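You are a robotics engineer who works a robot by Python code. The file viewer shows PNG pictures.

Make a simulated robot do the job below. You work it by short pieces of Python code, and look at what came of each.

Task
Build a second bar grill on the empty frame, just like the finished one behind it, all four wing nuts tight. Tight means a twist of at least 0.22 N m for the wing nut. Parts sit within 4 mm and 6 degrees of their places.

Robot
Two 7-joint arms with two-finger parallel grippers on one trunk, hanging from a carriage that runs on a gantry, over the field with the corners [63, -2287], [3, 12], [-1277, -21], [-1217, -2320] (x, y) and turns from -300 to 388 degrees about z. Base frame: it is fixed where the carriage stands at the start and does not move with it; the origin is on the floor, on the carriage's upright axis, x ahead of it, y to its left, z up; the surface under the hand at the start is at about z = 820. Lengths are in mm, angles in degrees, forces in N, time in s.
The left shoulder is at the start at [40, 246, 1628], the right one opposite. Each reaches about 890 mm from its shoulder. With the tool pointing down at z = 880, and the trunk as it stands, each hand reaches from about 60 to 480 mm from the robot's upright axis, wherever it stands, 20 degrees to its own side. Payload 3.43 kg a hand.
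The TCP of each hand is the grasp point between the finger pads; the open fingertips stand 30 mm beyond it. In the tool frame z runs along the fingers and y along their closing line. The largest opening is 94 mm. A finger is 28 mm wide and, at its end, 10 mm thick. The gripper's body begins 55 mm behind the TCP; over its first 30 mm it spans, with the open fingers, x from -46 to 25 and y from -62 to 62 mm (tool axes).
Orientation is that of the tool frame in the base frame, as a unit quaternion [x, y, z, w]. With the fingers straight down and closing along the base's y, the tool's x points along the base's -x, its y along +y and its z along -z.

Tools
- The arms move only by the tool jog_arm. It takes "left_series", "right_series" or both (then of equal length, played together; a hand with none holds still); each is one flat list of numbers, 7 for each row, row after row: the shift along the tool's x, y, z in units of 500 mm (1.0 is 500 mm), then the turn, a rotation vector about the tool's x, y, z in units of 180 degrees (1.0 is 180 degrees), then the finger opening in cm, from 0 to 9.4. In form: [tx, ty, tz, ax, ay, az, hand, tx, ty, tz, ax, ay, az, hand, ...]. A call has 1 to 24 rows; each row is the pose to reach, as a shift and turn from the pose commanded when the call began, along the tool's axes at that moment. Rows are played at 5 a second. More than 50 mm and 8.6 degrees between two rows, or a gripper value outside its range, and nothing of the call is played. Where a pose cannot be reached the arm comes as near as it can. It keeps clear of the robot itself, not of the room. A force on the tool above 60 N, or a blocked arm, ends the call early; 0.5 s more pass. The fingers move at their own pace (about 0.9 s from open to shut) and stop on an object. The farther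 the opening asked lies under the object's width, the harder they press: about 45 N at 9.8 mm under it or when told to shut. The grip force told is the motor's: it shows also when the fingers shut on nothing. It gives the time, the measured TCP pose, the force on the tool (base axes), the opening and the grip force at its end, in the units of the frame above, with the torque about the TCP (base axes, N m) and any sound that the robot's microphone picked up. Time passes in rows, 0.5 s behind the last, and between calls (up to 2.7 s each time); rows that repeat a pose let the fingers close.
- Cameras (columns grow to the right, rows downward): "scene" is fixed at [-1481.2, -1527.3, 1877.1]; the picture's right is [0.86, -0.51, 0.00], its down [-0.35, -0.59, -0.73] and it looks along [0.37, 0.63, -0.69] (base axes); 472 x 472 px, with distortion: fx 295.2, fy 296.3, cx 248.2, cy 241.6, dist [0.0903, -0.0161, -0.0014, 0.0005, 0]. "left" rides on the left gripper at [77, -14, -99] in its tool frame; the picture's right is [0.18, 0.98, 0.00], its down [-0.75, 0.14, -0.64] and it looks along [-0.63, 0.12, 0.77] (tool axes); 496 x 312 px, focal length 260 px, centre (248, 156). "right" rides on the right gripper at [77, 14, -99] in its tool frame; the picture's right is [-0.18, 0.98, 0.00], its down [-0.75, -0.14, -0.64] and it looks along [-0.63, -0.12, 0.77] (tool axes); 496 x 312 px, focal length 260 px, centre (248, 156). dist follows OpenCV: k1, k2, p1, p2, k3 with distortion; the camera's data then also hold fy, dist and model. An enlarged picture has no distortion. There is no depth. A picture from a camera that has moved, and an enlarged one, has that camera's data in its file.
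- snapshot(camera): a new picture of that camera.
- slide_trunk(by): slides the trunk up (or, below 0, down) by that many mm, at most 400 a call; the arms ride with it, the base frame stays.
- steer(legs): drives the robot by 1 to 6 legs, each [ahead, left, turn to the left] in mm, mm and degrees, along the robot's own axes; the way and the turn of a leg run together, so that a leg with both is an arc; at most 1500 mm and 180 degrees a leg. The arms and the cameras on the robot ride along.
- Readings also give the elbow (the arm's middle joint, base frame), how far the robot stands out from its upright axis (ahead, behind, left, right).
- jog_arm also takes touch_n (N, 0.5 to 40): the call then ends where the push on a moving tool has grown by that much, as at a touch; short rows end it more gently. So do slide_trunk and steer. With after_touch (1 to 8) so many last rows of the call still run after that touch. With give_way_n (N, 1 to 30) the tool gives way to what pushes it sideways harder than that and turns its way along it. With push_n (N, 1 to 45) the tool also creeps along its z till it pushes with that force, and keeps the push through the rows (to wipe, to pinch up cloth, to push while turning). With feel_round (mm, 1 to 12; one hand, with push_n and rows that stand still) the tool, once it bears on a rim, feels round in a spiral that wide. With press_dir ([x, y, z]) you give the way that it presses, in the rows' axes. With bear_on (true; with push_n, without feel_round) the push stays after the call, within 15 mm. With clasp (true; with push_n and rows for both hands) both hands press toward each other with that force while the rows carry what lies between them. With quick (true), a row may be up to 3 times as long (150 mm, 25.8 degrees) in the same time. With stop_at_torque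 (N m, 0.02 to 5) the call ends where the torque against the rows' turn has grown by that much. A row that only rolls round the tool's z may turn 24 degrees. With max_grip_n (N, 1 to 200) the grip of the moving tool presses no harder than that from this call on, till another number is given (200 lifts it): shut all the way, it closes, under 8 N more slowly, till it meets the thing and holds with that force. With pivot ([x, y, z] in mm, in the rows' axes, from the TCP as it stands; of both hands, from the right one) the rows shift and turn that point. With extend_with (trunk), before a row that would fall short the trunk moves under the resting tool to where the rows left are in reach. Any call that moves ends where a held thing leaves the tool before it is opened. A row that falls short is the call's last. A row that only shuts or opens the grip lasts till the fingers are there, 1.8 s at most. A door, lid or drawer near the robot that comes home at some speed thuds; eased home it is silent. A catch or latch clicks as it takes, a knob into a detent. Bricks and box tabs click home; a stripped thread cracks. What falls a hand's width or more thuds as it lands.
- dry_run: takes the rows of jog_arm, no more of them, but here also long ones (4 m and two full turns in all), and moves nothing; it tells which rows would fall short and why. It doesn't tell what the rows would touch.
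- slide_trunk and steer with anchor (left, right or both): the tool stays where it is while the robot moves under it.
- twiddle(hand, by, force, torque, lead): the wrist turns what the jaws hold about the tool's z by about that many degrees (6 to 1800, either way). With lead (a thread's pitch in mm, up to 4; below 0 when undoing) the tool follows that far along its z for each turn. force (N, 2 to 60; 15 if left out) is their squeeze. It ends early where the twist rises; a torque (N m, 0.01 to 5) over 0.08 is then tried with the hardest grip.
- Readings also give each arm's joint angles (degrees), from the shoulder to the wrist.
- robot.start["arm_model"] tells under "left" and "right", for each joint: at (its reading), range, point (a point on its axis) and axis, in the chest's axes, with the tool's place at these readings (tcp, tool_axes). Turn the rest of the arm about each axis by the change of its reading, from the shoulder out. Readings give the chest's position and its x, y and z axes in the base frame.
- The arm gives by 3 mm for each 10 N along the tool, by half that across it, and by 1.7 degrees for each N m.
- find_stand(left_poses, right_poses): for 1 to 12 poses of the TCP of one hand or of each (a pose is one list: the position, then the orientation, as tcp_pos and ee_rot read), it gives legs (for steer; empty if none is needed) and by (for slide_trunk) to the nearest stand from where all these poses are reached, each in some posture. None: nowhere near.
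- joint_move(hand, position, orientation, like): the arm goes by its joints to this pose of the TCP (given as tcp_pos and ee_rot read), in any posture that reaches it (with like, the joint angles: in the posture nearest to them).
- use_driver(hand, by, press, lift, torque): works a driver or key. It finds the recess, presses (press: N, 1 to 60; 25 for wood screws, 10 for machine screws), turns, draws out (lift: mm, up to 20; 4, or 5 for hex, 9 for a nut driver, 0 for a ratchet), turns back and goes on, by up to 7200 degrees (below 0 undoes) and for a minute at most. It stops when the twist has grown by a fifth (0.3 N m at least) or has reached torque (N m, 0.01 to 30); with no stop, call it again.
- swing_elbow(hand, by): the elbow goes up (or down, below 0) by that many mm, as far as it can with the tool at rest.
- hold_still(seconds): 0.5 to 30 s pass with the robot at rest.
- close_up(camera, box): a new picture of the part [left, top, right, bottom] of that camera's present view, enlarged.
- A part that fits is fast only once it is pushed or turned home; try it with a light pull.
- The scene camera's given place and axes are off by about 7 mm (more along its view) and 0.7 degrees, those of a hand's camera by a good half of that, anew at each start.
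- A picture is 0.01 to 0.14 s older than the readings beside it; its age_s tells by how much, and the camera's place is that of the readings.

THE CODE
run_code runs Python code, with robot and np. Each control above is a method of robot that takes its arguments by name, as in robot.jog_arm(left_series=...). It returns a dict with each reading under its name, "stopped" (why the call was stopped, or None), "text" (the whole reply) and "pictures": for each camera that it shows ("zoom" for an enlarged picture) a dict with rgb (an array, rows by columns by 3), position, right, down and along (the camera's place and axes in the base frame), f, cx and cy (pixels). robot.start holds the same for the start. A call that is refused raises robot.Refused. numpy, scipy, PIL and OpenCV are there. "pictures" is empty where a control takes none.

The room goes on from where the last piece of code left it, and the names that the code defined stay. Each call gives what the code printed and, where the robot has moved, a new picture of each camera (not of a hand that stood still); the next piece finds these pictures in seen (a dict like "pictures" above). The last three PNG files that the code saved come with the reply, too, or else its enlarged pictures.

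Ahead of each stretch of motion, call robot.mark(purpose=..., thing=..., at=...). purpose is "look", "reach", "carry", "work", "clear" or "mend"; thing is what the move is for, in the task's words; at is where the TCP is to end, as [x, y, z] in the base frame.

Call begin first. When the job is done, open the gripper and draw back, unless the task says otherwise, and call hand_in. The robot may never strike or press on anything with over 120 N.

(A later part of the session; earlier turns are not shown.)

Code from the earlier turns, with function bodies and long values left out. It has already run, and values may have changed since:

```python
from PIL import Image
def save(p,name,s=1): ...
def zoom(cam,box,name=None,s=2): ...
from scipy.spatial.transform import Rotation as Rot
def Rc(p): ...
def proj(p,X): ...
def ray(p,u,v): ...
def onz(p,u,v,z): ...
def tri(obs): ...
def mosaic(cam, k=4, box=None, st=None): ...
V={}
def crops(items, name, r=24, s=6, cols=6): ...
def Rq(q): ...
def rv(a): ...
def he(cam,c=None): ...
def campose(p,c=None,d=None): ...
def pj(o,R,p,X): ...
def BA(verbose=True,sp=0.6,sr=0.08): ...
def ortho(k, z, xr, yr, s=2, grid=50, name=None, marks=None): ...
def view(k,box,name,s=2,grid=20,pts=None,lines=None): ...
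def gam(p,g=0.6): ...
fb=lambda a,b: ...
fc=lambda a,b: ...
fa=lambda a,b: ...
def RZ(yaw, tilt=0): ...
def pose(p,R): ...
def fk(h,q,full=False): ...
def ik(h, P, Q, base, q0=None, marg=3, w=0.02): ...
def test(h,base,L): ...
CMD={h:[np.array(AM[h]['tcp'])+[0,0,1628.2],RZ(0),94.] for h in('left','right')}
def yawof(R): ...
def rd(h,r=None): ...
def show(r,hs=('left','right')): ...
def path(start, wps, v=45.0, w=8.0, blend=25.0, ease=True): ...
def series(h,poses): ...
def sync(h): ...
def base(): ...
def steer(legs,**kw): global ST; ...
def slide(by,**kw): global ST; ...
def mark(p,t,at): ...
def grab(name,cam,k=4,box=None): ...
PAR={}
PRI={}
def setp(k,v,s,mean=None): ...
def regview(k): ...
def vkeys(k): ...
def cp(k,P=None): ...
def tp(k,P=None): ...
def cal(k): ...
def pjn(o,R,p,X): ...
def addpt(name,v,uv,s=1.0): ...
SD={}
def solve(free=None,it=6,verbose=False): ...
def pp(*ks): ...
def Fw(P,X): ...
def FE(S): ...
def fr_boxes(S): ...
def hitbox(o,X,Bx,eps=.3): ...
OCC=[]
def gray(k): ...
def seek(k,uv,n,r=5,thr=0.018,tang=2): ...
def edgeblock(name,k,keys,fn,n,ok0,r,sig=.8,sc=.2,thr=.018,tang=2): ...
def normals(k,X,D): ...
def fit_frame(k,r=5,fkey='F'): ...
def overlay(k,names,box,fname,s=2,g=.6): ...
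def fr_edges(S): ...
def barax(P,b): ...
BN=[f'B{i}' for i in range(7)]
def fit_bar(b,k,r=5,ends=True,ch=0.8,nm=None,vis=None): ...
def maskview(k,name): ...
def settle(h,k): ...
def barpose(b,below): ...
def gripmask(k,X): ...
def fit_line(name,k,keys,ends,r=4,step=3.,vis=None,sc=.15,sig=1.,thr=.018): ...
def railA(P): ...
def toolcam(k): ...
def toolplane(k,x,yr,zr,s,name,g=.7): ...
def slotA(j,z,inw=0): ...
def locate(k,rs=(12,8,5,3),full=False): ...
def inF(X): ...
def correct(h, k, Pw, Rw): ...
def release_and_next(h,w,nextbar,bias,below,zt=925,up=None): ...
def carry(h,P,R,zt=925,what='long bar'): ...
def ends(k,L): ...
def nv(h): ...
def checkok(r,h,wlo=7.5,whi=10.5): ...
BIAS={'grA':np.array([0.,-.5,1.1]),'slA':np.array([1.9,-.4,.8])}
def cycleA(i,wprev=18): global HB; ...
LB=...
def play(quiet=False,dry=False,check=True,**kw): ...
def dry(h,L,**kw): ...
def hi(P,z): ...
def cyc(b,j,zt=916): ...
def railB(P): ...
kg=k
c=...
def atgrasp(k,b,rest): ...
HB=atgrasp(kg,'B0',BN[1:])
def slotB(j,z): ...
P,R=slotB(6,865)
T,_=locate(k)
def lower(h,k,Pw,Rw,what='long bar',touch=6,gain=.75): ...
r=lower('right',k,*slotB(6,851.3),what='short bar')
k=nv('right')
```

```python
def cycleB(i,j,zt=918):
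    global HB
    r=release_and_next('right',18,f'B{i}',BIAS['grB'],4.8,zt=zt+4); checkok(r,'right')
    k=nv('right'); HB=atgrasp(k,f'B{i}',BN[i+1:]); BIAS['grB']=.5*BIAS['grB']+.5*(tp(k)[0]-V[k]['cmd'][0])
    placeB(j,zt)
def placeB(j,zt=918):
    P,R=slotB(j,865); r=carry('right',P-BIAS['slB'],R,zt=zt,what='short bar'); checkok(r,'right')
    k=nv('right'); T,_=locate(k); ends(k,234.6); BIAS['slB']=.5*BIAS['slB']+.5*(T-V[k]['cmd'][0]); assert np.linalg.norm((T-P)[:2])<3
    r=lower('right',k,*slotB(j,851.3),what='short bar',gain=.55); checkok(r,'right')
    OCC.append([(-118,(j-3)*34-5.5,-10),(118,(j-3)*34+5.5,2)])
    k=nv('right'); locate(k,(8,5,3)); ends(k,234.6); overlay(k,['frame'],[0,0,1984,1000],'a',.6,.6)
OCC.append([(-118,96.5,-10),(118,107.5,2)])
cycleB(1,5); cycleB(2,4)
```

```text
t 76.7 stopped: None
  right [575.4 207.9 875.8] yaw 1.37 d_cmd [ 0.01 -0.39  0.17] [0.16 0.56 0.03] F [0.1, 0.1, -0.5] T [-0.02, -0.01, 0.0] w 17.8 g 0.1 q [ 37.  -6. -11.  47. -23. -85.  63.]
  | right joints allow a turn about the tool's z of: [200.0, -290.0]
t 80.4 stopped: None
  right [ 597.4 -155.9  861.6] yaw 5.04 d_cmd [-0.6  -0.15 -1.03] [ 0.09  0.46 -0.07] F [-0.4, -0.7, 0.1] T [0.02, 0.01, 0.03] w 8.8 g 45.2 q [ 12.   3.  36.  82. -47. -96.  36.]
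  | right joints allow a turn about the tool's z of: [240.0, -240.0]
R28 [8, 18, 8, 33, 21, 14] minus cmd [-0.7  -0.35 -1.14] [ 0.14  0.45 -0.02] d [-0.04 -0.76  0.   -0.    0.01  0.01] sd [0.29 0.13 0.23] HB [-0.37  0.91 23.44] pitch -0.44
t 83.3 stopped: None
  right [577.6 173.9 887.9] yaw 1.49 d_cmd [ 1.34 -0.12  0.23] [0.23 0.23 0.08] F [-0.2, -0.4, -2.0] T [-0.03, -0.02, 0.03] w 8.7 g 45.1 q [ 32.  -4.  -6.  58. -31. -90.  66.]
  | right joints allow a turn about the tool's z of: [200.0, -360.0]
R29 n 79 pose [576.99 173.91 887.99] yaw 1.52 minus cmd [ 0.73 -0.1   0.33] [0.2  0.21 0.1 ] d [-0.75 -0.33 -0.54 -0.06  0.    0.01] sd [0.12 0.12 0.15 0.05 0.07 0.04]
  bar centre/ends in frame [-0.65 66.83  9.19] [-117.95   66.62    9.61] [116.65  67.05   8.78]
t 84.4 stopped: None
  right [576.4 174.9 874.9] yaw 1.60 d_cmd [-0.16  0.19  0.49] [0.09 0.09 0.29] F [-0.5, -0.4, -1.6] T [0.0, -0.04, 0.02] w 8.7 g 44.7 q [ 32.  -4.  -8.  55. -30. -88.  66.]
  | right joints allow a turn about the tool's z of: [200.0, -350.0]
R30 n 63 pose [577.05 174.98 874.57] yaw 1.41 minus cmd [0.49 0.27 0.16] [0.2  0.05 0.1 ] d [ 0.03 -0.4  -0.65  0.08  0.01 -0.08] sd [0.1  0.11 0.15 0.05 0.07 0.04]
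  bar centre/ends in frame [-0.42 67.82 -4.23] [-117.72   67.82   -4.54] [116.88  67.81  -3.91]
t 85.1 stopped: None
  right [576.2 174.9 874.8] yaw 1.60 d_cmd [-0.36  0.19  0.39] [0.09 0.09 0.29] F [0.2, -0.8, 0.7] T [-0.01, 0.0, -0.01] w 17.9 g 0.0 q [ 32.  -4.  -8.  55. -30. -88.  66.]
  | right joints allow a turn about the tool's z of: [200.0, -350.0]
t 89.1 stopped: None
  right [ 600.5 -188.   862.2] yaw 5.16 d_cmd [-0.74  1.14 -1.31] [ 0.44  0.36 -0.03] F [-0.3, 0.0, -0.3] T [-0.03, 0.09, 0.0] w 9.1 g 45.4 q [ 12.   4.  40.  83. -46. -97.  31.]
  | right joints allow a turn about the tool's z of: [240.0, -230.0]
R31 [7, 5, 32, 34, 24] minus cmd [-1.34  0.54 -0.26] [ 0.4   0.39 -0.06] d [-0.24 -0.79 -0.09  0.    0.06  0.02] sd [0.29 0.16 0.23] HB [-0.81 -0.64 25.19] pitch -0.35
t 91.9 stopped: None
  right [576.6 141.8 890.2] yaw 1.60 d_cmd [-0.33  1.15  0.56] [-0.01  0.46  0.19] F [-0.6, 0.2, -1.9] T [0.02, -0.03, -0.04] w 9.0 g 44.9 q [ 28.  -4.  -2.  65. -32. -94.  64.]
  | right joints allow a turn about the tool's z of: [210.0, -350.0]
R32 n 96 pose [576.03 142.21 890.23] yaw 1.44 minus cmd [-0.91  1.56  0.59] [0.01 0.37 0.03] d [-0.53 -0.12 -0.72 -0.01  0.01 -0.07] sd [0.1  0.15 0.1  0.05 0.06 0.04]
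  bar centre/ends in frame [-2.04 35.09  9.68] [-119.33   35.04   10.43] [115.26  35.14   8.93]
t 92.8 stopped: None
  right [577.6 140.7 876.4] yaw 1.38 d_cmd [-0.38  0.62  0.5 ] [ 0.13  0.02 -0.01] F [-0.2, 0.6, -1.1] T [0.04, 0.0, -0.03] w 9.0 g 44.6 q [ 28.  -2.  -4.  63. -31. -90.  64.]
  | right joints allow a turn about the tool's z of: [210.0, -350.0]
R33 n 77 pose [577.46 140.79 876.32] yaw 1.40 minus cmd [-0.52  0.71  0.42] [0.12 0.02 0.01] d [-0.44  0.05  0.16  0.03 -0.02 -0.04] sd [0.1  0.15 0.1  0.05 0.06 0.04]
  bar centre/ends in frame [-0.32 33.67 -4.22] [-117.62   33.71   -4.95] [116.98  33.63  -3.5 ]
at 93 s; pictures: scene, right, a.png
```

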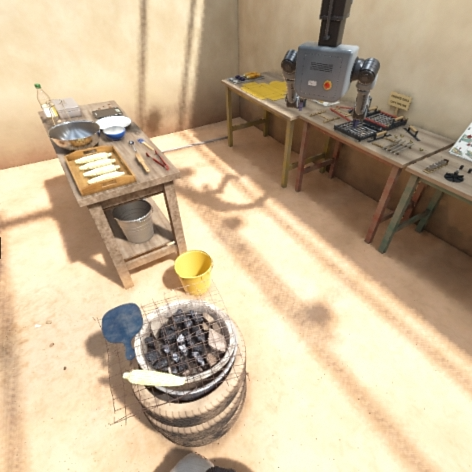

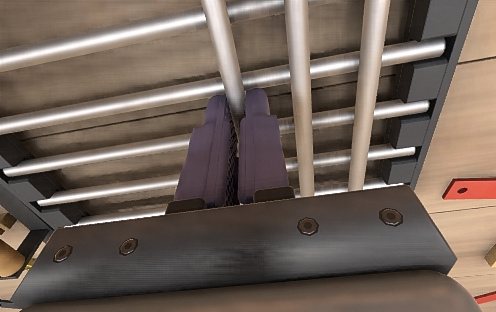

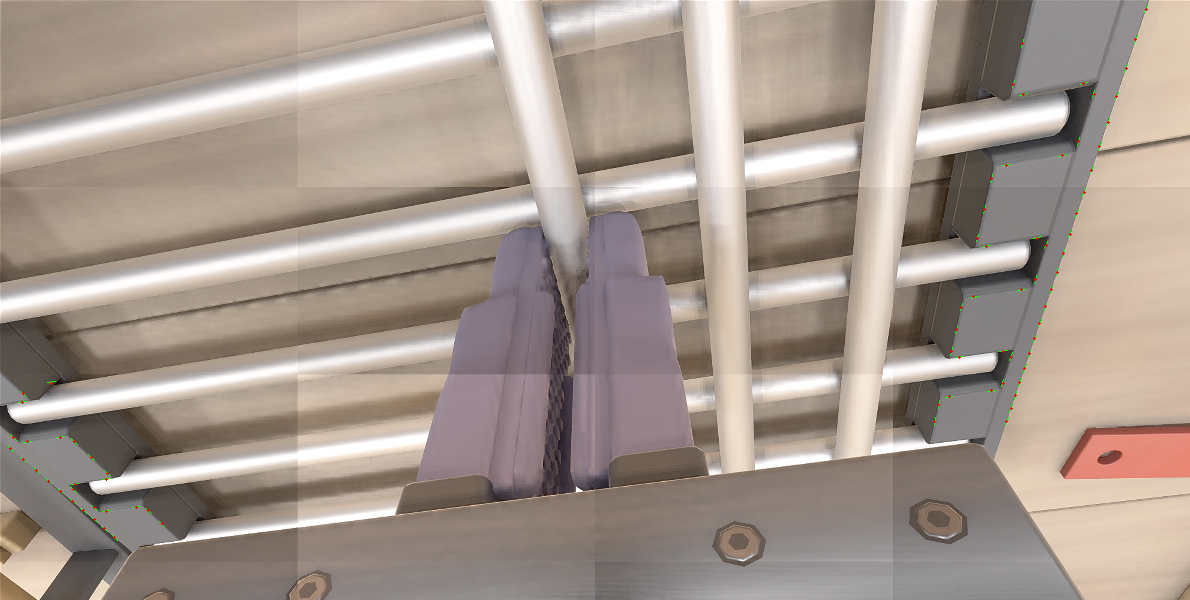

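```python
def cyc2(b,j,zt=916,zr=893):
    P,R=barpose(b,4.5); S=Fw(PAR,[0,(j-3)*34,21]); Rs=RZ(1.4); M=np.array([590,-110,zt])
    return [(M,R),(hi(P,zr),R),(P,R),(hi(P,zr),R),(M,R),(hi(S,zt),Rs),(S,Rs),(hi(S,zt),Rs)]
up=[(hi(CMD['right'][0],916),RZ(1.4))]
dry('right',up+cyc2('B3',3)+cyc2('B4',2)); dry('right',up+cyc2('B5',1)+cyc2('B6',0))
test('right',(0,0,10,1379),LB[:3]+[('s3',(579,107,875),RZ(1.4)),('s0',(582,5,875),RZ(1.4))])
```

```text
every row is in reach {'stopped': None, 'every row is in reach': ''}
every row is in reach {'stopped': None, 'every row is in reach': ''}
right (0, 0, 10, 1379)
  rack1      err    0.0 q [ 24.  -1.  -3.  67.   3. -91.   5.] elbow [ 242. -198. 1081.]
  rack7      err    0.0 q [ 25.   8.  17.  63.   4. -89. -18.] elbow [ 258. -263. 1089.]
  rack7hi    err    0.0 q [  25.    9.   16.   74.    5. -100.  -19.] elbow [ 257. -266. 1089.]
  s3         err    0.0 q [ 39. -17. -19.  39.   3. -82.  31.] elbow [ 287.  -91. 1149.]
  s0         err    0.0 q [ 28.  -8. -14.  60.   3. -90.  22.] elbow [ 256. -150. 1099.]
at 93 s; pictures: scene
```

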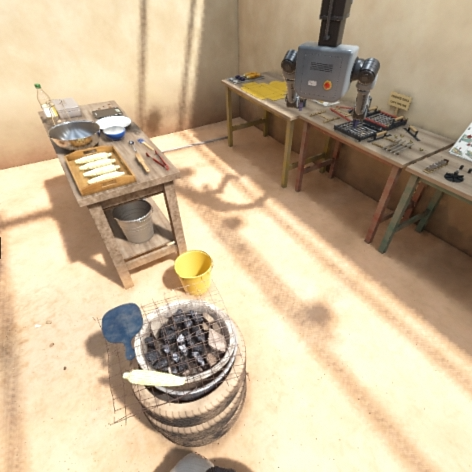

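```python
def cycleB(i,j,zt=917,zr=893):
    global HB
    h='right'; P0,R0,_=CMD[h]; mark('clear','short bar',P0); play(right=[(P0,R0,18)],quiet=True)
    P,R=barpose(f'B{i}',4.8); P=P-BIAS['grB']; mark('reach','short bar',P); M=np.array([592,-115,zt]); Rm=RZ(3.5)
    r=play(right=path(CMD[h],[(P0+[0,0,16],R0,18,16),(hi(P0,zt),R0,21,30),(M,Rm,22),(hi(P,zr),R,22),(P,R,22,13)],blend=20)+[(P,R,0)]); checkok(r,h)
    k=nv(h); HB=atgrasp(k,f'B{i}',BN[i+1:]); BIAS['grB']=.5*BIAS['grB']+.5*(tp(k)[0]-V[k]['cmd'][0])
    P0,R0,_=CMD[h]; Pw,R=slotB(j,865); P=Pw-BIAS['slB']; mark('carry','short bar',P)
    r=play(right=path(CMD[h],[(hi(P0,zr),R0,0,22),(M,Rm,0),(hi(P,zt),R,0),(P,R,0,18)],blend=20)); checkok(r,h)
    k=nv(h); T,_=locate(k); ends(k,234.6); BIAS['slB']=.5*BIAS['slB']+.5*(T-V[k]['cmd'][0]); assert np.linalg.norm((T-Pw)[:2])<3
    r=lower(h,k,*slotB(j,851.3),what='short bar',gain=.6); checkok(r,h)
    OCC.append([(-118,(j-3)*34-5.5,-10),(118,(j-3)*34+5.5,2)])
    k=nv(h); locate(k,(8,5,3)); ends(k,234.6); overlay(k,['frame'],[0,0,1984,1000],'a',.6,.6)
cycleB(3,3); cycleB(4,2)
```

```text
t 97.5 stopped: None
  right [ 603.7 -225.5  862.4] yaw 4.93 d_cmd [-1.16 -0.13 -1.11] [ 0.23  0.01 -0.25] F [-0.2, 1.0, 0.4] T [0.0, -0.08, 0.02] w 9.0 g 44.4 q [ 12.   5.  44.  82. -47. -96.  27.]
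  | right joints allow a turn about the tool's z of: [250.0, -230.0]
R34 [9, 17, 10, 25] minus cmd [-1.16  0.9  -1.12] [ 0.44  0.02 -0.2 ] d [ 0.51  0.28 -0.57  0.15 -0.01  0.02] sd [0.3  0.15 0.21] HB [-0.11 -0.76 24.33] pitch 0.02
t 100.2 stopped: None
  right [579.9 107.2 888.3] yaw 1.72 d_cmd [ 0.48  1.04 -0.46] [0.23 0.   0.31] F [-1.0, -0.5, -1.2] T [-0.03, 0.02, -0.01] w 8.9 g 45.0 q [ 24.  -2.   2.  70. -34. -95.  61.]
  | right joints allow a turn about the tool's z of: [220.0, -280.0]
R35 n 105 pose [579.16 108.15 888.52] yaw 1.67 minus cmd [-0.25  1.99 -0.24] [ 0.27 -0.05  0.25] d [ 0.43 -0.3  -0.65  0.02 -0.06 -0.09] sd [0.08 0.15 0.05 0.05 0.05 0.03]
  bar centre/ends in frame [-0.25  1.06  8.83] [-117.55    0.54    8.71] [117.05   1.58   8.96]
t 101.1 stopped: None
  right [578.4 106.3 874.9] yaw 1.38 d_cmd [-1.2   0.71 -0.97] [0.15 0.06 0.22] F [-0.1, 0.9, -1.6] T [0.01, 0.03, 0.08] w 8.9 g 44.5 q [ 24.  -2.   0.  68. -33. -93.  61.]
  | right joints allow a turn about the tool's z of: [220.0, -310.0]
R36 n 82 pose [578.77 106.94 875.72] yaw 1.30 minus cmd [-0.83  1.34 -0.15] [0.15 0.09 0.14] d [ 0.03 -0.1  -0.67 -0.   -0.05 -0.02] sd [0.09 0.16 0.06 0.05 0.06 0.04]
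  bar centre/ends in frame [-0.76 -0.3  -3.97] [-118.06   -0.07   -3.68] [116.54  -0.53  -4.26]
t 105.6 stopped: None
  right [ 606.7 -256.   863.4] yaw 5.16 d_cmd [-0.93  1.34 -0.54] [ 0.11  0.12 -0.04] F [-0.5, -0.5, 0.4] T [-0.03, -0.02, -0.04] w 8.7 g 45.1 q [ 13.   8.  48.  79. -51. -96.  27.]
  | right joints allow a turn about the tool's z of: [250.0, -230.0]
R37 [13, 5, 34] minus cmd [-0.9   2.19 -1.45] [ 0.14  0.14 -0.07] d [-0.4   0.48 -0.82  0.    0.03  0.02] sd [0.31 0.19 0.25] HB [ 0.27 -1.61 24.43] pitch -0.13
t 108.3 stopped: None
  right [583.7  70.  891. ] yaw 1.26 d_cmd [ 2.92 -1.71  1.73] [-0.12  0.34 -0.15] F [-0.6, 1.1, -1.7] T [0.04, -0.01, -0.02] w 8.6 g 45.3 q [ 22.  -2.   7.  74. -38. -97.  60.]
  | right joints allow a turn about the tool's z of: [210.0, -270.0]
R38 n 89 pose [583.12  70.85 890.42] yaw 1.18 minus cmd [ 2.34 -0.86  1.15] [-0.03  0.35 -0.23] d [-0.52  0.03 -0.81  0.06  0.01 -0.08] sd [0.1  0.16 0.1  0.05 0.06 0.04]
  bar centre/ends in frame [  2.23 -36.44  10.62] [-115.06  -35.97   11.35] [119.53 -36.91   9.9 ]
Traceback (most recent call last):
  File "code48", line 14, in <module>
    cycleB(3,3); cycleB(4,2)
                 ~~~~~~^^^^^
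  File "code48", line 10, in cycleB
    k=nv(h); T,_=locate(k); ends(k,234.6); BIAS['slB']=.5*BIAS['slB']+.5*(T-V[k]['cmd'][0]); assert np.linalg.norm((T-Pw)[:2])<3
                                                                                                    ^^^^^^^^^^^^^^^^^^^^^^^^^^^^
AssertionError
at 108 s; pictures: scene, right, a.png
```

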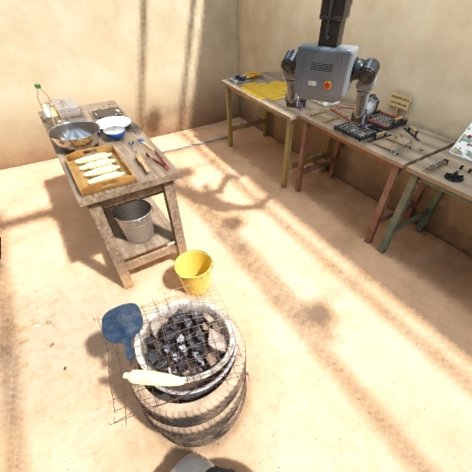

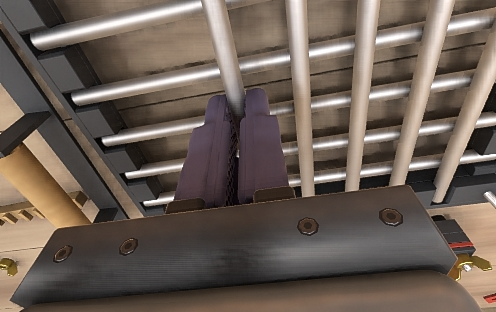

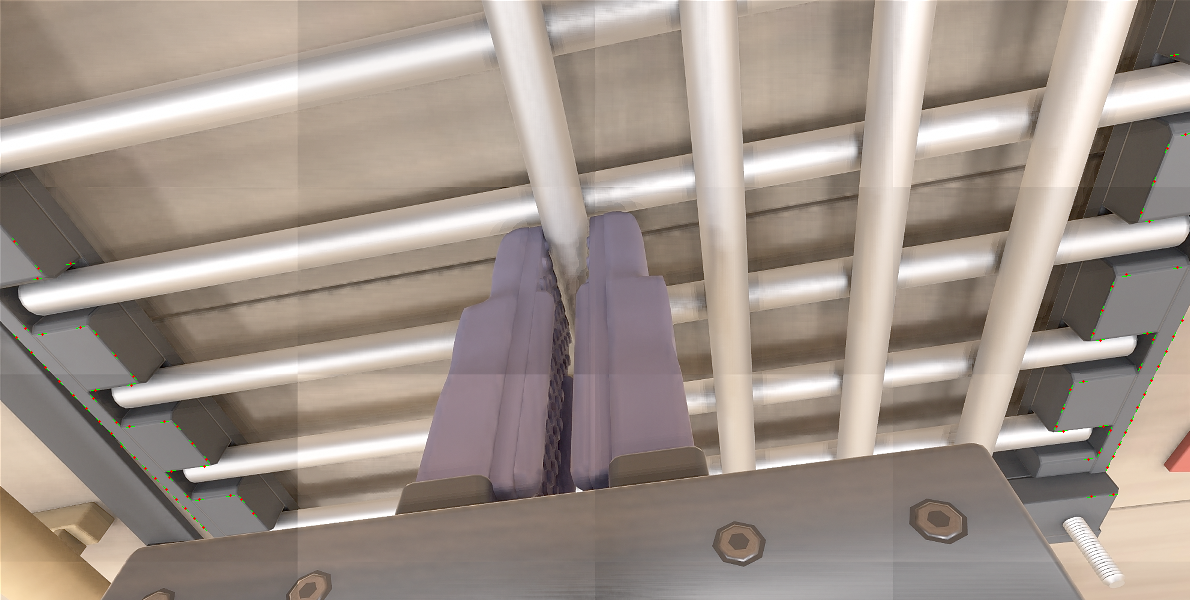

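```python
r=lower('right','R38',*slotB(2,851.3),what='short bar',gain=.62,touch=4); checkok(r,'right')
OCC.append([(-118,-34-5.5,-10),(118,-34+5.5,2)])
k=nv('right'); locate(k,(8,5,3)); ends(k,234.6); overlay(k,['frame'],[0,0,1984,1000],'a',.6,.6)
```

```text
t 109.4 stopped: None
  right [579.7  73.7 875.3] yaw 1.83 d_cmd [0.43 0.52 0.72] [0.31 0.59 0.19] F [0.5, 0.6, -0.9] T [0.01, -0.01, -0.02] w 8.6 g 45.3 q [ 21.  -1.   6.  72. -38. -94.  61.]
  | right joints allow a turn about the tool's z of: [220.0, -280.0]
R39 n 70 pose [579.18  73.56 874.92] yaw 1.67 minus cmd [-0.08  0.38  0.34] [0.36 0.53 0.03] d [ 0.42 -0.61 -0.6   0.03 -0.04 -0.13] sd [0.11 0.17 0.12 0.05 0.06 0.05]
  bar centre/ends in frame [ -1.56 -33.46  -4.87] [-118.86  -33.99   -4.53] [115.74 -32.92  -5.21]
at 109 s; pictures: scene, right, a.png
```

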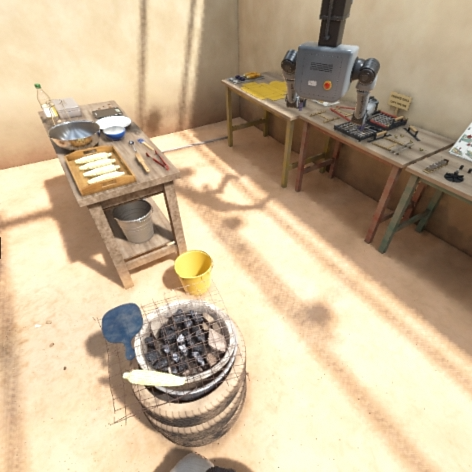

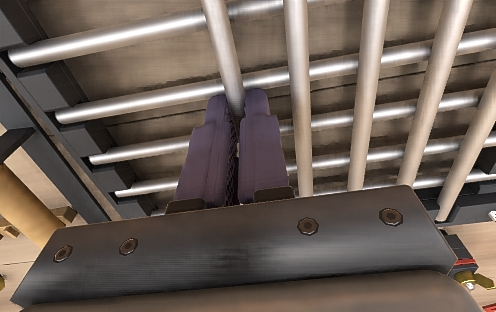

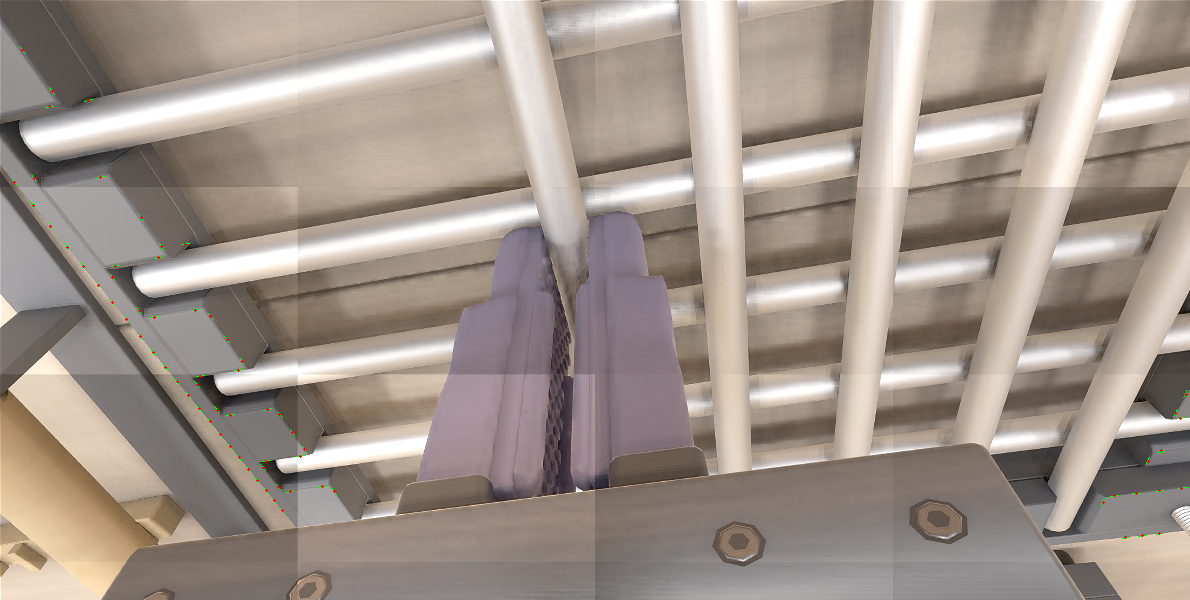

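```python
MB=np.array([-.2,.6,.3])
def cycleB(i,j,zt=917,zr=893):
    global HB
    h='right'; P0,R0,_=CMD[h]; mark('clear','short bar',P0); play(right=[(P0,R0,18)],quiet=True)
    P,R=barpose(f'B{i}',4.8); P=P-BIAS['grB']; mark('reach','short bar',P); M=np.array([592,-115,zt]); Rm=RZ(3.5)
    r=play(right=path(CMD[h],[(P0+[0,0,16],R0,18,16),(hi(P0,zt),R0,21,30),(M,Rm,22),(hi(P,zr),R,22),(P,R,22,13)],blend=20)+[(P,R,0)]); checkok(r,h)
    k=nv(h); HB=atgrasp(k,f'B{i}',BN[i+1:]); BIAS['grB']=.5*BIAS['grB']+.5*(tp(k)[0]-V[k]['cmd'][0])
    P0,R0,_=CMD[h]; Pw,R=slotB(j,865); P=Pw-MB; mark('carry','short bar',P)
    r=play(right=path(CMD[h],[(hi(P0,zr),R0,0,22),(M,Rm,0),(hi(P,zt),R,0),(P,R,0,13)],blend=20)); checkok(r,h)
    k=nv(h); T,_=locate(k); ends(k,234.6); dev=T-Pw; assert np.linalg.norm(dev[:2])<4
    P=slotB(j,851.3)[0]-MB-.3*dev; mark('carry','short bar',P)
    r=play(right=path(CMD[h],[(P+[0,0,8],R,0),(P,R,0)],v=5,blend=3,ease=False),touch_n=5); checkok(r,h)
    OCC.append([(-118,(j-3)*34-5.5,-10),(118,(j-3)*34+5.5,2)])
    k=nv(h); locate(k,(8,5,3)); ends(k,234.6); overlay(k,['frame'],[0,0,1984,1000],'a',.6,.6)
cycleB(5,1); cycleB(6,0)
```

```text
t 114.9 stopped: None
  right [ 611.3 -293.9  864. ] yaw 5.50 d_cmd [ 0.57  0.25 -0.33] [0.1  0.35 0.22] F [-0.3, 1.3, -0.4] T [0.02, 0.03, 0.0] w 9.1 g 45.1 q [ 13.  11.  52.  76. -52. -95.  24.]
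  | right joints allow a turn about the tool's z of: [260.0, -220.0]
R40 [26, 4] minus cmd [-0.26  0.98 -0.96] [0.09 0.33 0.19] d [-0.67 -0.02 -0.79 -0.04  0.05  0.03] sd [0.32 0.22 0.29] HB [ 0.55  0.44 25.31] pitch -0.32
t 117.8 stopped: None
  right [581.6  40.9 888.3] yaw 1.60 d_cmd [-0.4   2.26 -1.71] [-0.12  0.23  0.19] F [0.4, -1.8, -1.0] T [0.01, -0.01, -0.04] w 9.0 g 45.0 q [ 19.  -2.  11.  78. -41. -98.  58.]
  | right joints allow a turn about the tool's z of: [210.0, -260.0]
R41 n 72 pose [581.28  40.95 888.34] yaw 1.62 minus cmd [-0.72  2.3  -1.67] [-0.13  0.18  0.2 ] d [-0.57 -0.57 -0.13  0.02  0.02 -0.01] sd [0.1  0.15 0.14 0.05 0.07 0.04]
  bar centre/ends in frame [ -0.55 -66.34   7.67] [-117.85  -66.76    8.04] [116.74 -65.93   7.3 ]
t 118.9 stopped: None
  right [581.4  38.8 876.8] yaw 1.26 d_cmd [-0.75  0.67 -0.1 ] [-0.12  0.23 -0.15] F [0.8, -0.3, -1.7] T [0.02, -0.01, 0.02] w 9.0 g 44.8 q [ 19.  -1.  10.  76. -40. -96.  59.]
  | right joints allow a turn about the tool's z of: [210.0, -270.0]
R42 n 67 pose [582.27  39.11 875.41] yaw 1.22 minus cmd [ 0.12  0.98 -1.49] [-0.13  0.26 -0.19] d [ 0.17  0.32 -1.25  0.02  0.04  0.01] sd [0.09 0.14 0.13 0.05 0.07 0.05]
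  bar centre/ends in frame [  0.35 -68.19  -5.25] [-116.95  -67.8    -4.72] [117.65 -68.58  -5.79]
t 123.3 stopped: None
  right [ 611.2 -326.6  863.8] yaw 5.27 d_cmd [-1.81 -1.04 -0.47] [ 0.22  0.24 -0.01] F [0.2, -0.9, 1.1] T [-0.01, 0.03, -0.05] w 9.0 g 44.9 q [ 13.  13.  54.  74. -50. -94.  19.]
  | right joints allow a turn about the tool's z of: [270.0, -220.0]
R43 [24] minus cmd [-2.   -0.3  -0.65] [ 0.13  0.27 -0.01] d [-0.62 -0.06 -0.72 -0.05  0.05  0.03] sd [0.32 0.4  0.3 ] HB [-1.63  1.29 25.56] pitch -0.26
t 126.2 stopped: None
  right [580.4   3.7 890.8] yaw 1.72 d_cmd [-0.26 -0.9   0.54] [-0.12  0.11  0.31] F [0.6, 0.2, -1.7] T [-0.01, 0.03, 0.0] w 8.9 g 45.0 q [  17.   -3.   17.   82.  -45. -100.   56.]
  | right joints allow a turn about the tool's z of: [210.0, -50.0]
R44 n 46 pose [579.92   4.69 890.68] yaw 1.65 minus cmd [-0.74  0.09  0.42] [-0.06  0.05  0.24] d [-0.05  0.21 -0.28  0.05 -0.02 -0.09] sd [0.1  0.12 0.18 0.06 0.07 0.04]
  bar centre/ends in frame [  -0.58 -102.51    9.76] [-117.88 -102.99    9.87] [ 116.72 -102.03    9.65]
t 127.2 stopped: None
  right [581.    4.8 876.4] yaw 1.72 d_cmd [ 0.17  0.05 -0.12] [-0.12  0.11  0.31] F [0.3, -0.1, -0.8] T [-0.02, -0.01, -0.04] w 8.9 g 44.9 q [ 16.  -1.  15.  79. -44. -98.  57.]
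  | right joints allow a turn about the tool's z of: [210.0, -260.0]
R45 n 45 pose [580.53   5.16 876.34] yaw 1.58 minus cmd [-0.29  0.41 -0.18] [-0.13  0.16  0.17] d [-0.22 -0.51 -0.62  0.    0.01 -0.09] sd [0.09 0.12 0.18 0.06 0.07 0.05]
  bar centre/ends in frame [  -0.01 -102.09   -4.58] [-117.3  -102.44   -4.25] [ 117.29 -101.75   -4.92]
at 127 s; pictures: scene, right, a.png
```

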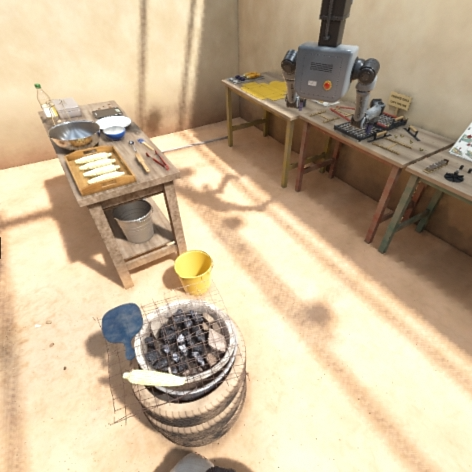

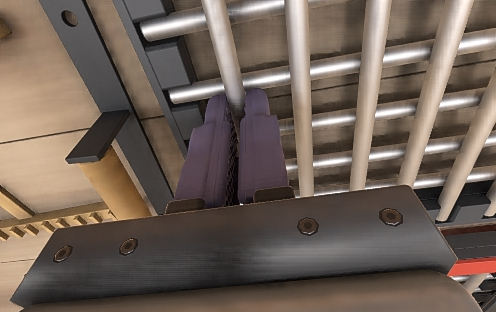

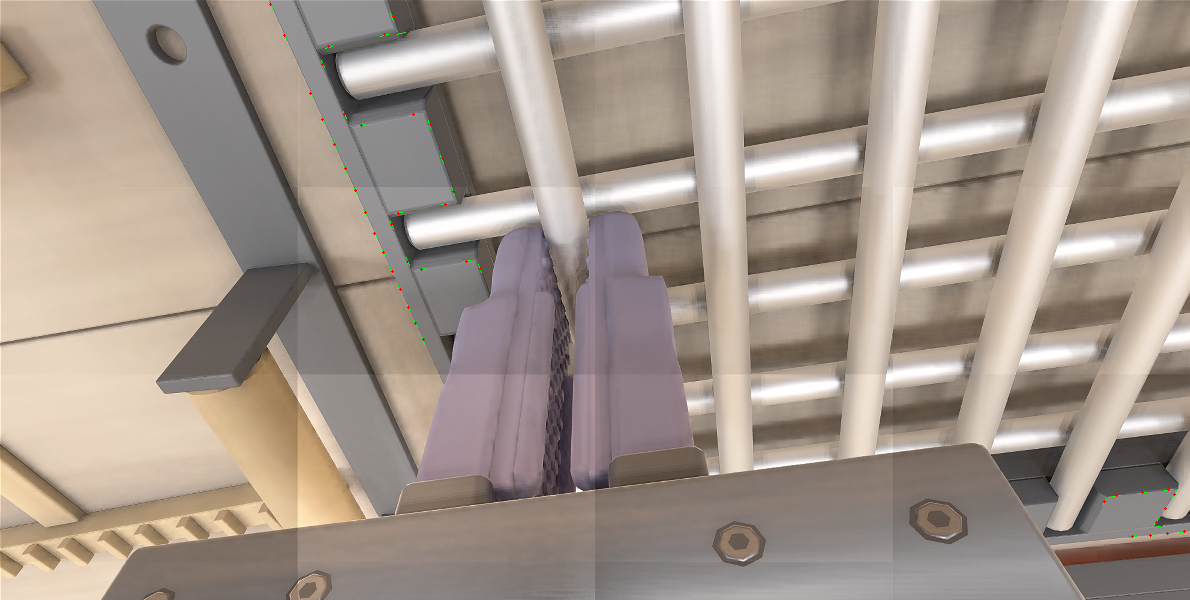

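```python
solve(verbose=True); pp('left','right','F','FS')
# plate pose: x,y,z(top centre),yaw,pitch,roll ; shape: half length, half width, thickness, hole offset, hole radius
def plR(p): return rv([0,0,p[3]])@rv([0,p[4],0])@rv([p[5],0,0])
def plW(P,n,X,k=None):
    p=P[n]; Y=np.asarray(X,float)@plR(p).T+p[:3]
    if n.endswith('h'):   # pose given in the tool frame (z flipped so that the plate's top faces the hand)
        T,R=tp(k,P); Y=(Y*[1,-1,-1])@R.T+T
    return Y
def fit_plate(n,k,r=4,boxes=None,vis=None,sc=.2,step=5.):
    regview(k); sk='SS' if n[0]=='S' else 'HS'; a,b,t,hx,hr=PAR[sk]
    O=plW(PAR,n,[0,0,0],k); Ax=np.array([plW(PAR,n,e,k)-O for e in np.eye(3)]); o=Ax@(cp(k)[0]-O)
    C=[];D=[]   # coefficients on (a,b,t,hx,hr) for each local coordinate
    def add(x,y,z,d): C.append([x,y,z]); D.append(d)
    Z0=[0,0,0,0,0]; Zt=[0,0,-1,0,0]
    for s in(-1,1):
        for u in np.linspace(-1,1,int(2*a/step))[1:-1]:
            add([u,0,0,0,0],[0,s,0,0,0],Z0,[1,0,0])
            if o[1]*s>b+.15*o[2]: add([u,0,0,0,0],[0,s,0,0,0],Zt,[1,0,0])
        for u in np.linspace(-.75,.75,6):
            add([s,0,0,0,0],[0,u,0,0,0],Z0,[0,1,0])
        for an in np.linspace(0,2*np.pi,14,endpoint=False):
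            add([0,0,0,s,np.cos(an)],[0,0,0,0,np.sin(an)],Z0,[-np.sin(an),np.cos(an),0])
    C=np.array(C,float); D=np.array(D,float)@Ax
    fn=lambda P:plW(P,n,C@P[sk],k); X=fn(PAR); nn,front=normals(k,X,D); ok=front&~gripmask(k,X)
    if boxes is not None: ok&=~hitbox(o,C@PAR[sk],np.array(boxes,float),0)
    if vis: ok&=vis(X)
    return int(edgeblock(n,k,[n,sk],fn,nn,ok,r,sig=.8,sc=sc,tang=1))
def initplate(n,A,B,sd=(3,3,3,1,1,1)):
    d=B-A; setp(n,[*((A+B)/2),np.degrees(np.arctan2(d[1],d[0])),-np.degrees(np.arctan2(d[2],np.hypot(*d[:2]))),0],sd); print(n,PAR[n],np.linalg.norm(d))
setp('SS',[146,12,3.5,135.15,3.6],[3,2,1,.1,.5]); setp('HS',[123,11,3.5,112.1,3.6],[3,2,1,.1,.5])
initplate('S1',PAR['ps1a'],PAR['ps1b'])
zs=PAR['ph1f'][2]; b_=onz(cal('S0'),293,176,PAR['ps2a'][2]); print(b_,PAR['ps2a'],PAR['ph1n'],PAR['ph1f'],PAR['ph2a'],PAR['ph2b'])
initplate('S2',PAR['ps2a'],b_,(3,3,3,1,.05,.05)); PAR['S2'][4]=0; PRI['S2'][0][4]=0
initplate('H1',PAR['ph1n'],PAR['ph1f'],(3,3,3,1,.05,.05)); initplate('H2',PAR['ph2a'],PAR['ph2b'],(3,3,3,1,.05,.05))
for n in('H1','H2'): PAR[n][4]=0; PRI[n][0][4]=0
HBOX=[[(-57,-10,0),(-52,10,50)],[(52,-10,0),(57,10,50)],[(-57,-10.5,26),(57,10.5,49)]]
VS={'S1':['L0','L1','L2','L19','R26','R33','S0'],'S2':['L0','L1','L2','S0'],'H1':['R0','R1','L0','L1','R24','R25','R45','S0'],'H2':['L1','R0','R1','S0']}
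for r_ in(7,5,3,3):
    c={n:[fit_plate(n,k,min(r_,2.5) if k=='S0' else r_,HBOX if n[0]=='H' else None) for k in vs] for n,vs in VS.items()}; solve(free=['S1','S2','H1','H2','SS','HS'])
print(c); solve(verbose=True); pp('S1','S2','H1','H2','SS','HS')
overlay('L0',['S1','S2'],[1080,380,1760,900],'a',2.4,.9); overlay('S0',['S1','S2','H1','H2'],[200,150,960,470],'b',2.4,.9); overlay('R45',['H1'],[100,0,900,900],'c',1.3,.7)
```

```text
cost 575.3 n 1392 last step 0.005
left [-2.04  3.46  3.93 -0.16  0.07  0.06] +- [0.17 0.11 0.8  0.02 0.03 0.03]
right [-1.03  3.11 -0.27 -0.24 -0.41  0.18] +- [0.17 0.17 0.8  0.02 0.03 0.03]
F [579.72 107.21 854.95   1.43] +- [0.15 0.15 0.81 0.02]
FS [123.69 146.11   4.65  99.94 125.3    8.34  25.18  34.02  34.02   7.25   5.41  10.21 112.09 135.19  22.02] +- [0.07 0.07 0.02 0.06 0.06 0.07 0.13 0.02 0.02 0.01 0.03 0.04 0.23 0.2  0.31]
S1 [710.86 447.97 831.4   84.58  -2.5    0.  ] 270.84584749907214
[832.33 612.74 824.8 ] [995.87 394.29 824.8 ] [556.65 -69.24 825.44] [781.09 -70.77 824.52] [ 849.83 -271.18  824.26] [948.05 -69.69 824.21]
S2 [914.1  503.51 824.8  126.82  -0.     0.  ] 272.8870205074548
H1 [668.87 -70.01 824.98  -0.39   0.23   0.  ] 224.4471743076041
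H2 [ 898.94 -170.43  824.23   64.01    0.01    0.  ] 224.16141518631224
{'S1': [148, 57, 109, 64, 51, 39, 208], 'S2': [84, 75, 100, 202], 'H1': [76, 150, 71, 123, 7, 9, 6, 168], 'H2': [172, 77, 0, 168]}
cost 824.6 n 1825 last step 0.007
S1 [711.35 447.8  831.21  84.46  -2.5   -0.26] +- [0.23 0.27 0.74 0.06 0.08 0.47]
S2 [915.67 502.86 824.97 126.59  -0.05   0.  ] +- [0.44 0.31 0.77 0.09 0.05 0.05]
H1 [669.34 -69.9  823.22  -0.51  -0.02   0.01] +- [0.21 0.17 0.72 0.04 0.04 0.05]
H2 [ 898.12 -170.25  823.67   63.92   -0.     -0.02] +- [0.54 0.31 0.82 0.1  0.05 0.05]
SS [146.03  11.9    3.17 135.13   3.67] +- [0.18 0.07 0.09 0.09 0.08]
HS [123.66  11.75   0.34 112.11   2.99] +- [0.15 0.05 0.13 0.08 0.07]
at 127 s; pictures: a.png, b.png, c.png
```

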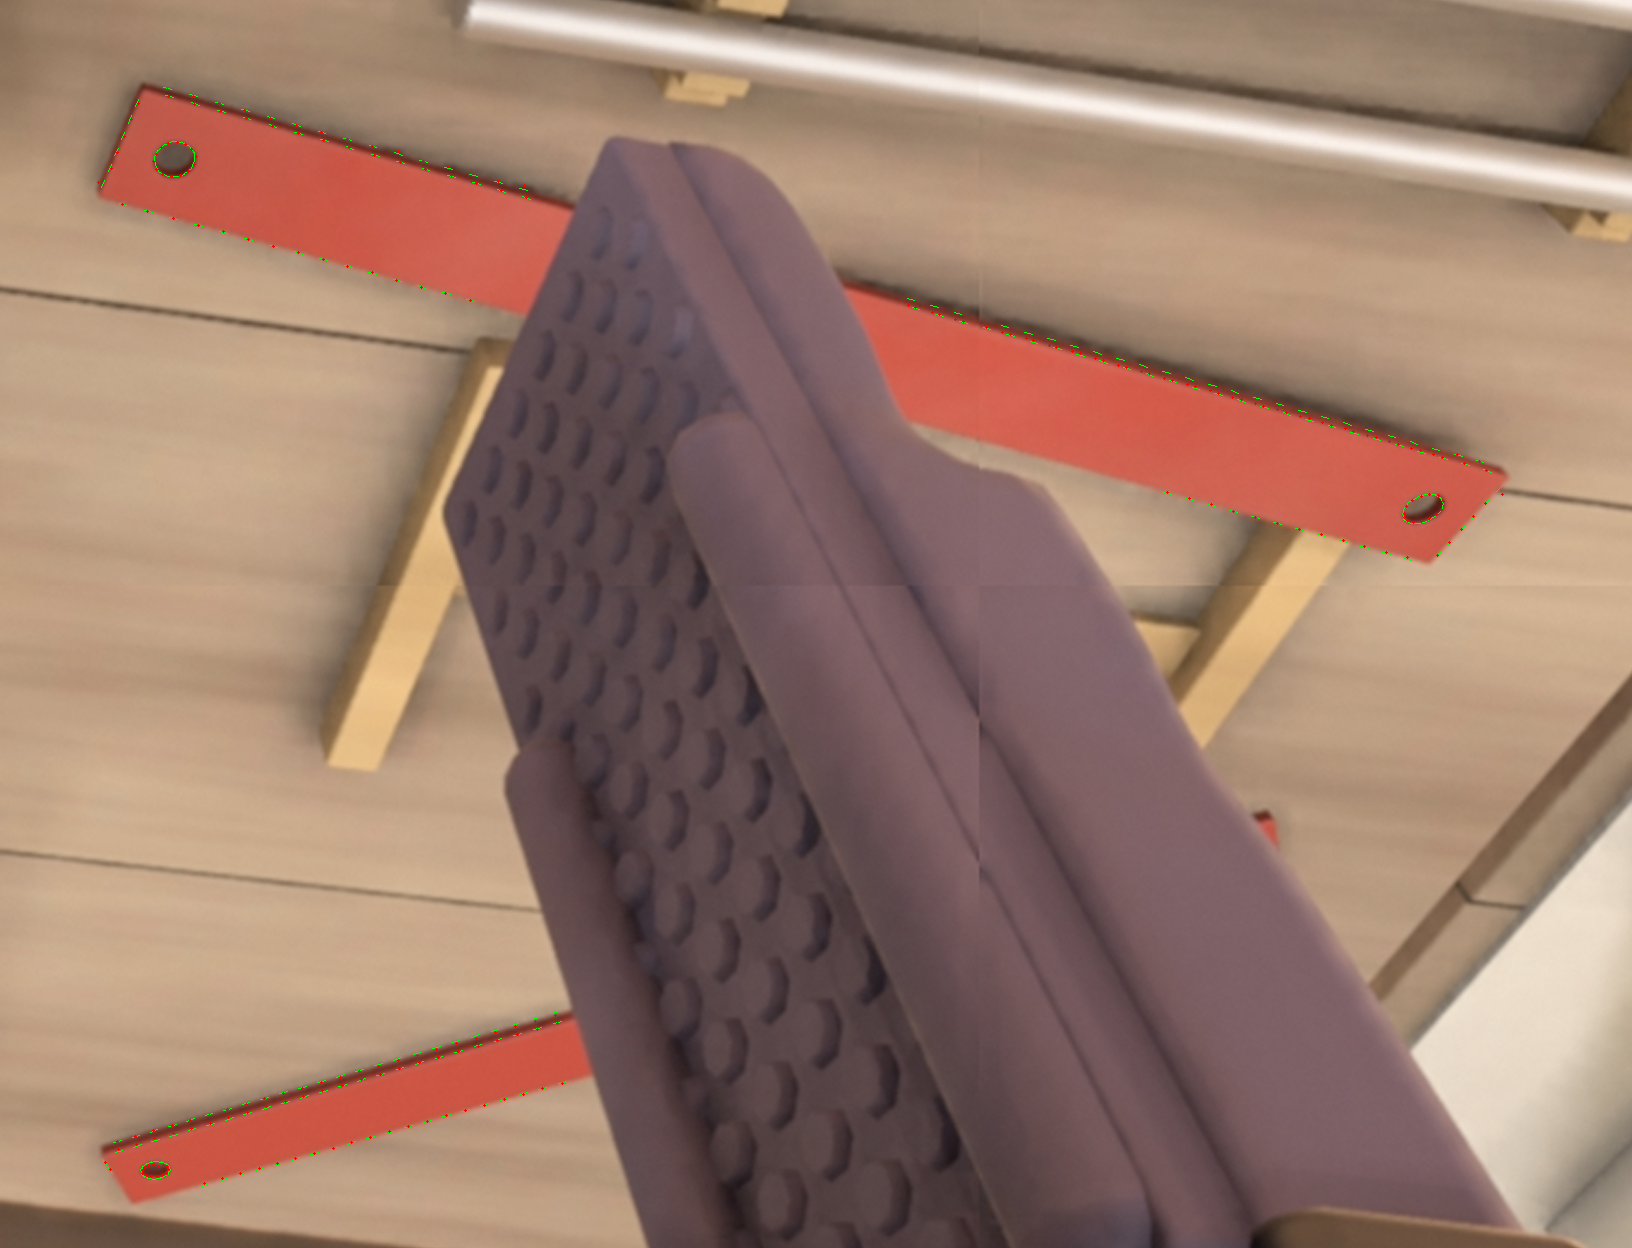

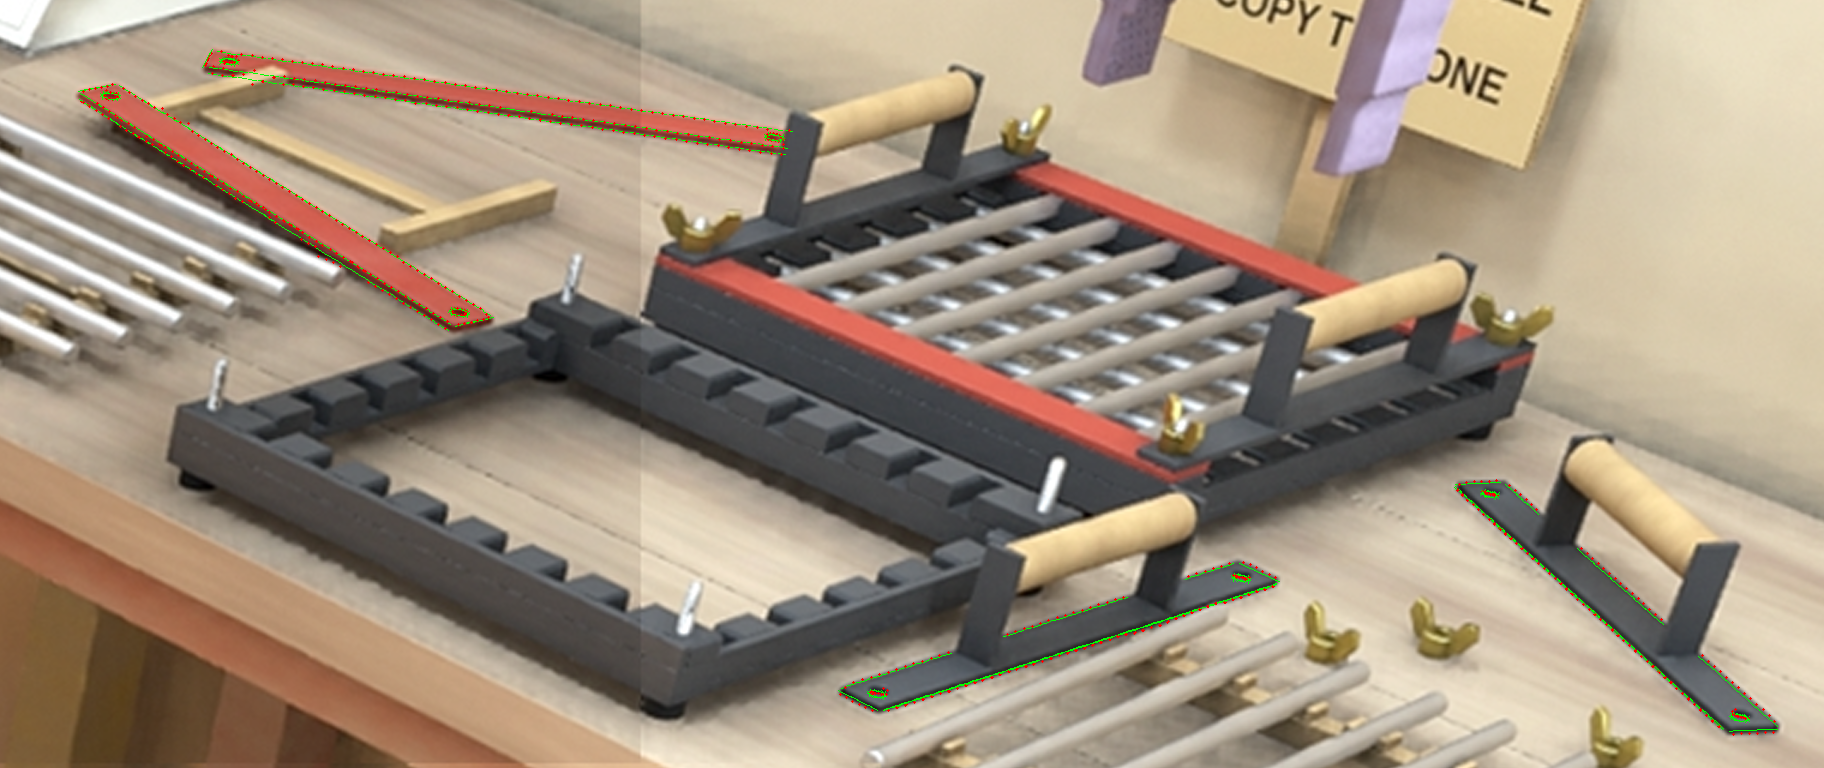

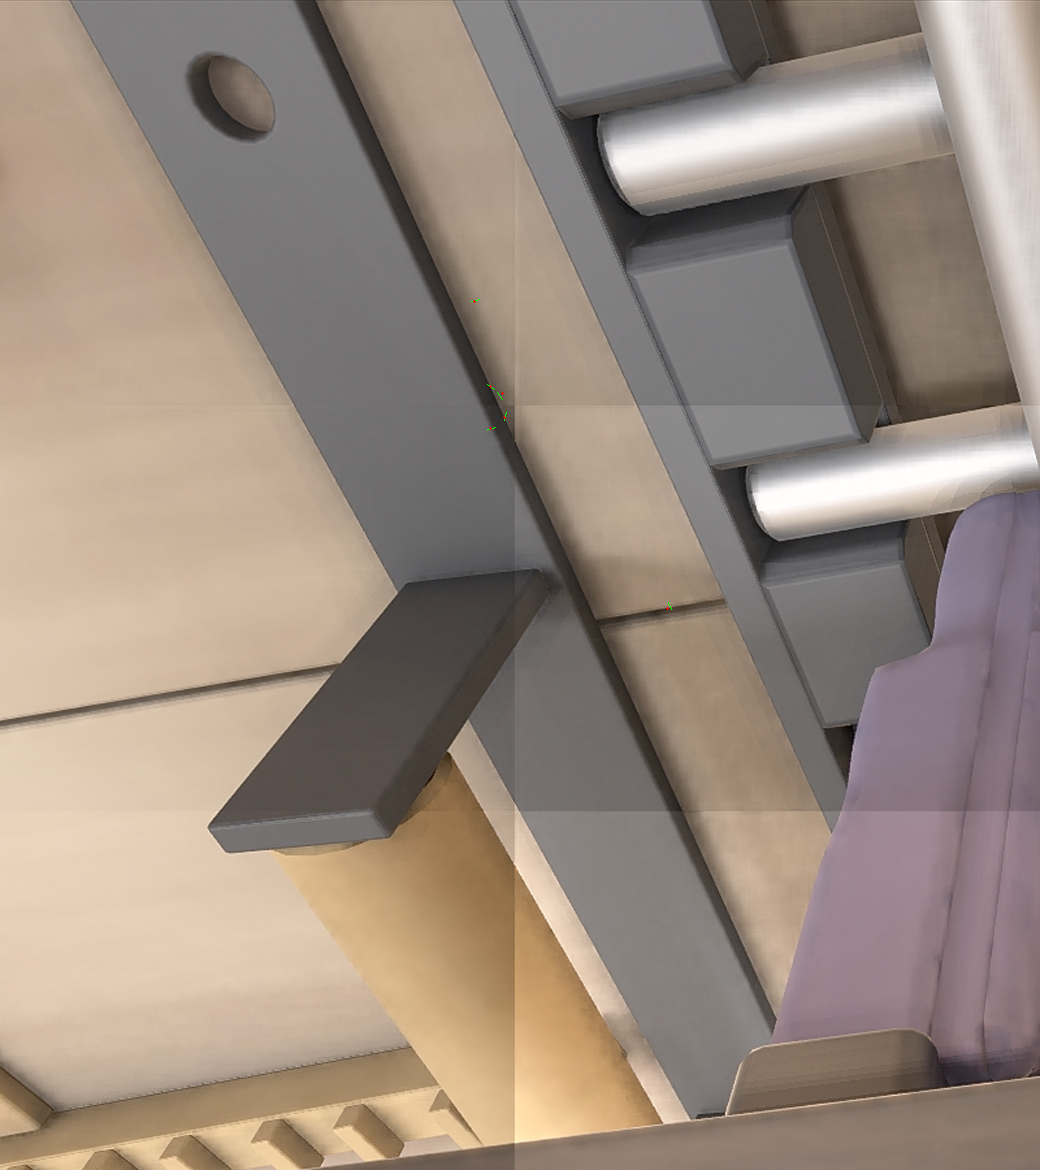

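```python
print('R24',onz(cal('R24'),885,26,824.3)); print('R45',onz(cal('R45'),100+232/1.3,97/1.3,824.3)); print('L23',onz(cal('L23'),515,780,824.3))
ims=[]
for k in('R1','L1','L23','R24','R25','R39','R45'):
    ims.append(ortho(k,824.3,(490,810),(-130,-10),2.2,marks=[PAR['ph1n'],PAR['ph1f']]))
o=Image.new('RGB',(sum(i.width for i in ims),ims[0].height)); x=0
for i in ims: o.paste(i,(x,0)); x+=i.width
o.save('a.png')
```

```text
R24 [522.17 -77.3  824.3 ]
R45 [522.34 -77.41 824.3 ]
L23 [557.35 -69.46 824.3 ]
at 127 s; pictures: a.png
```

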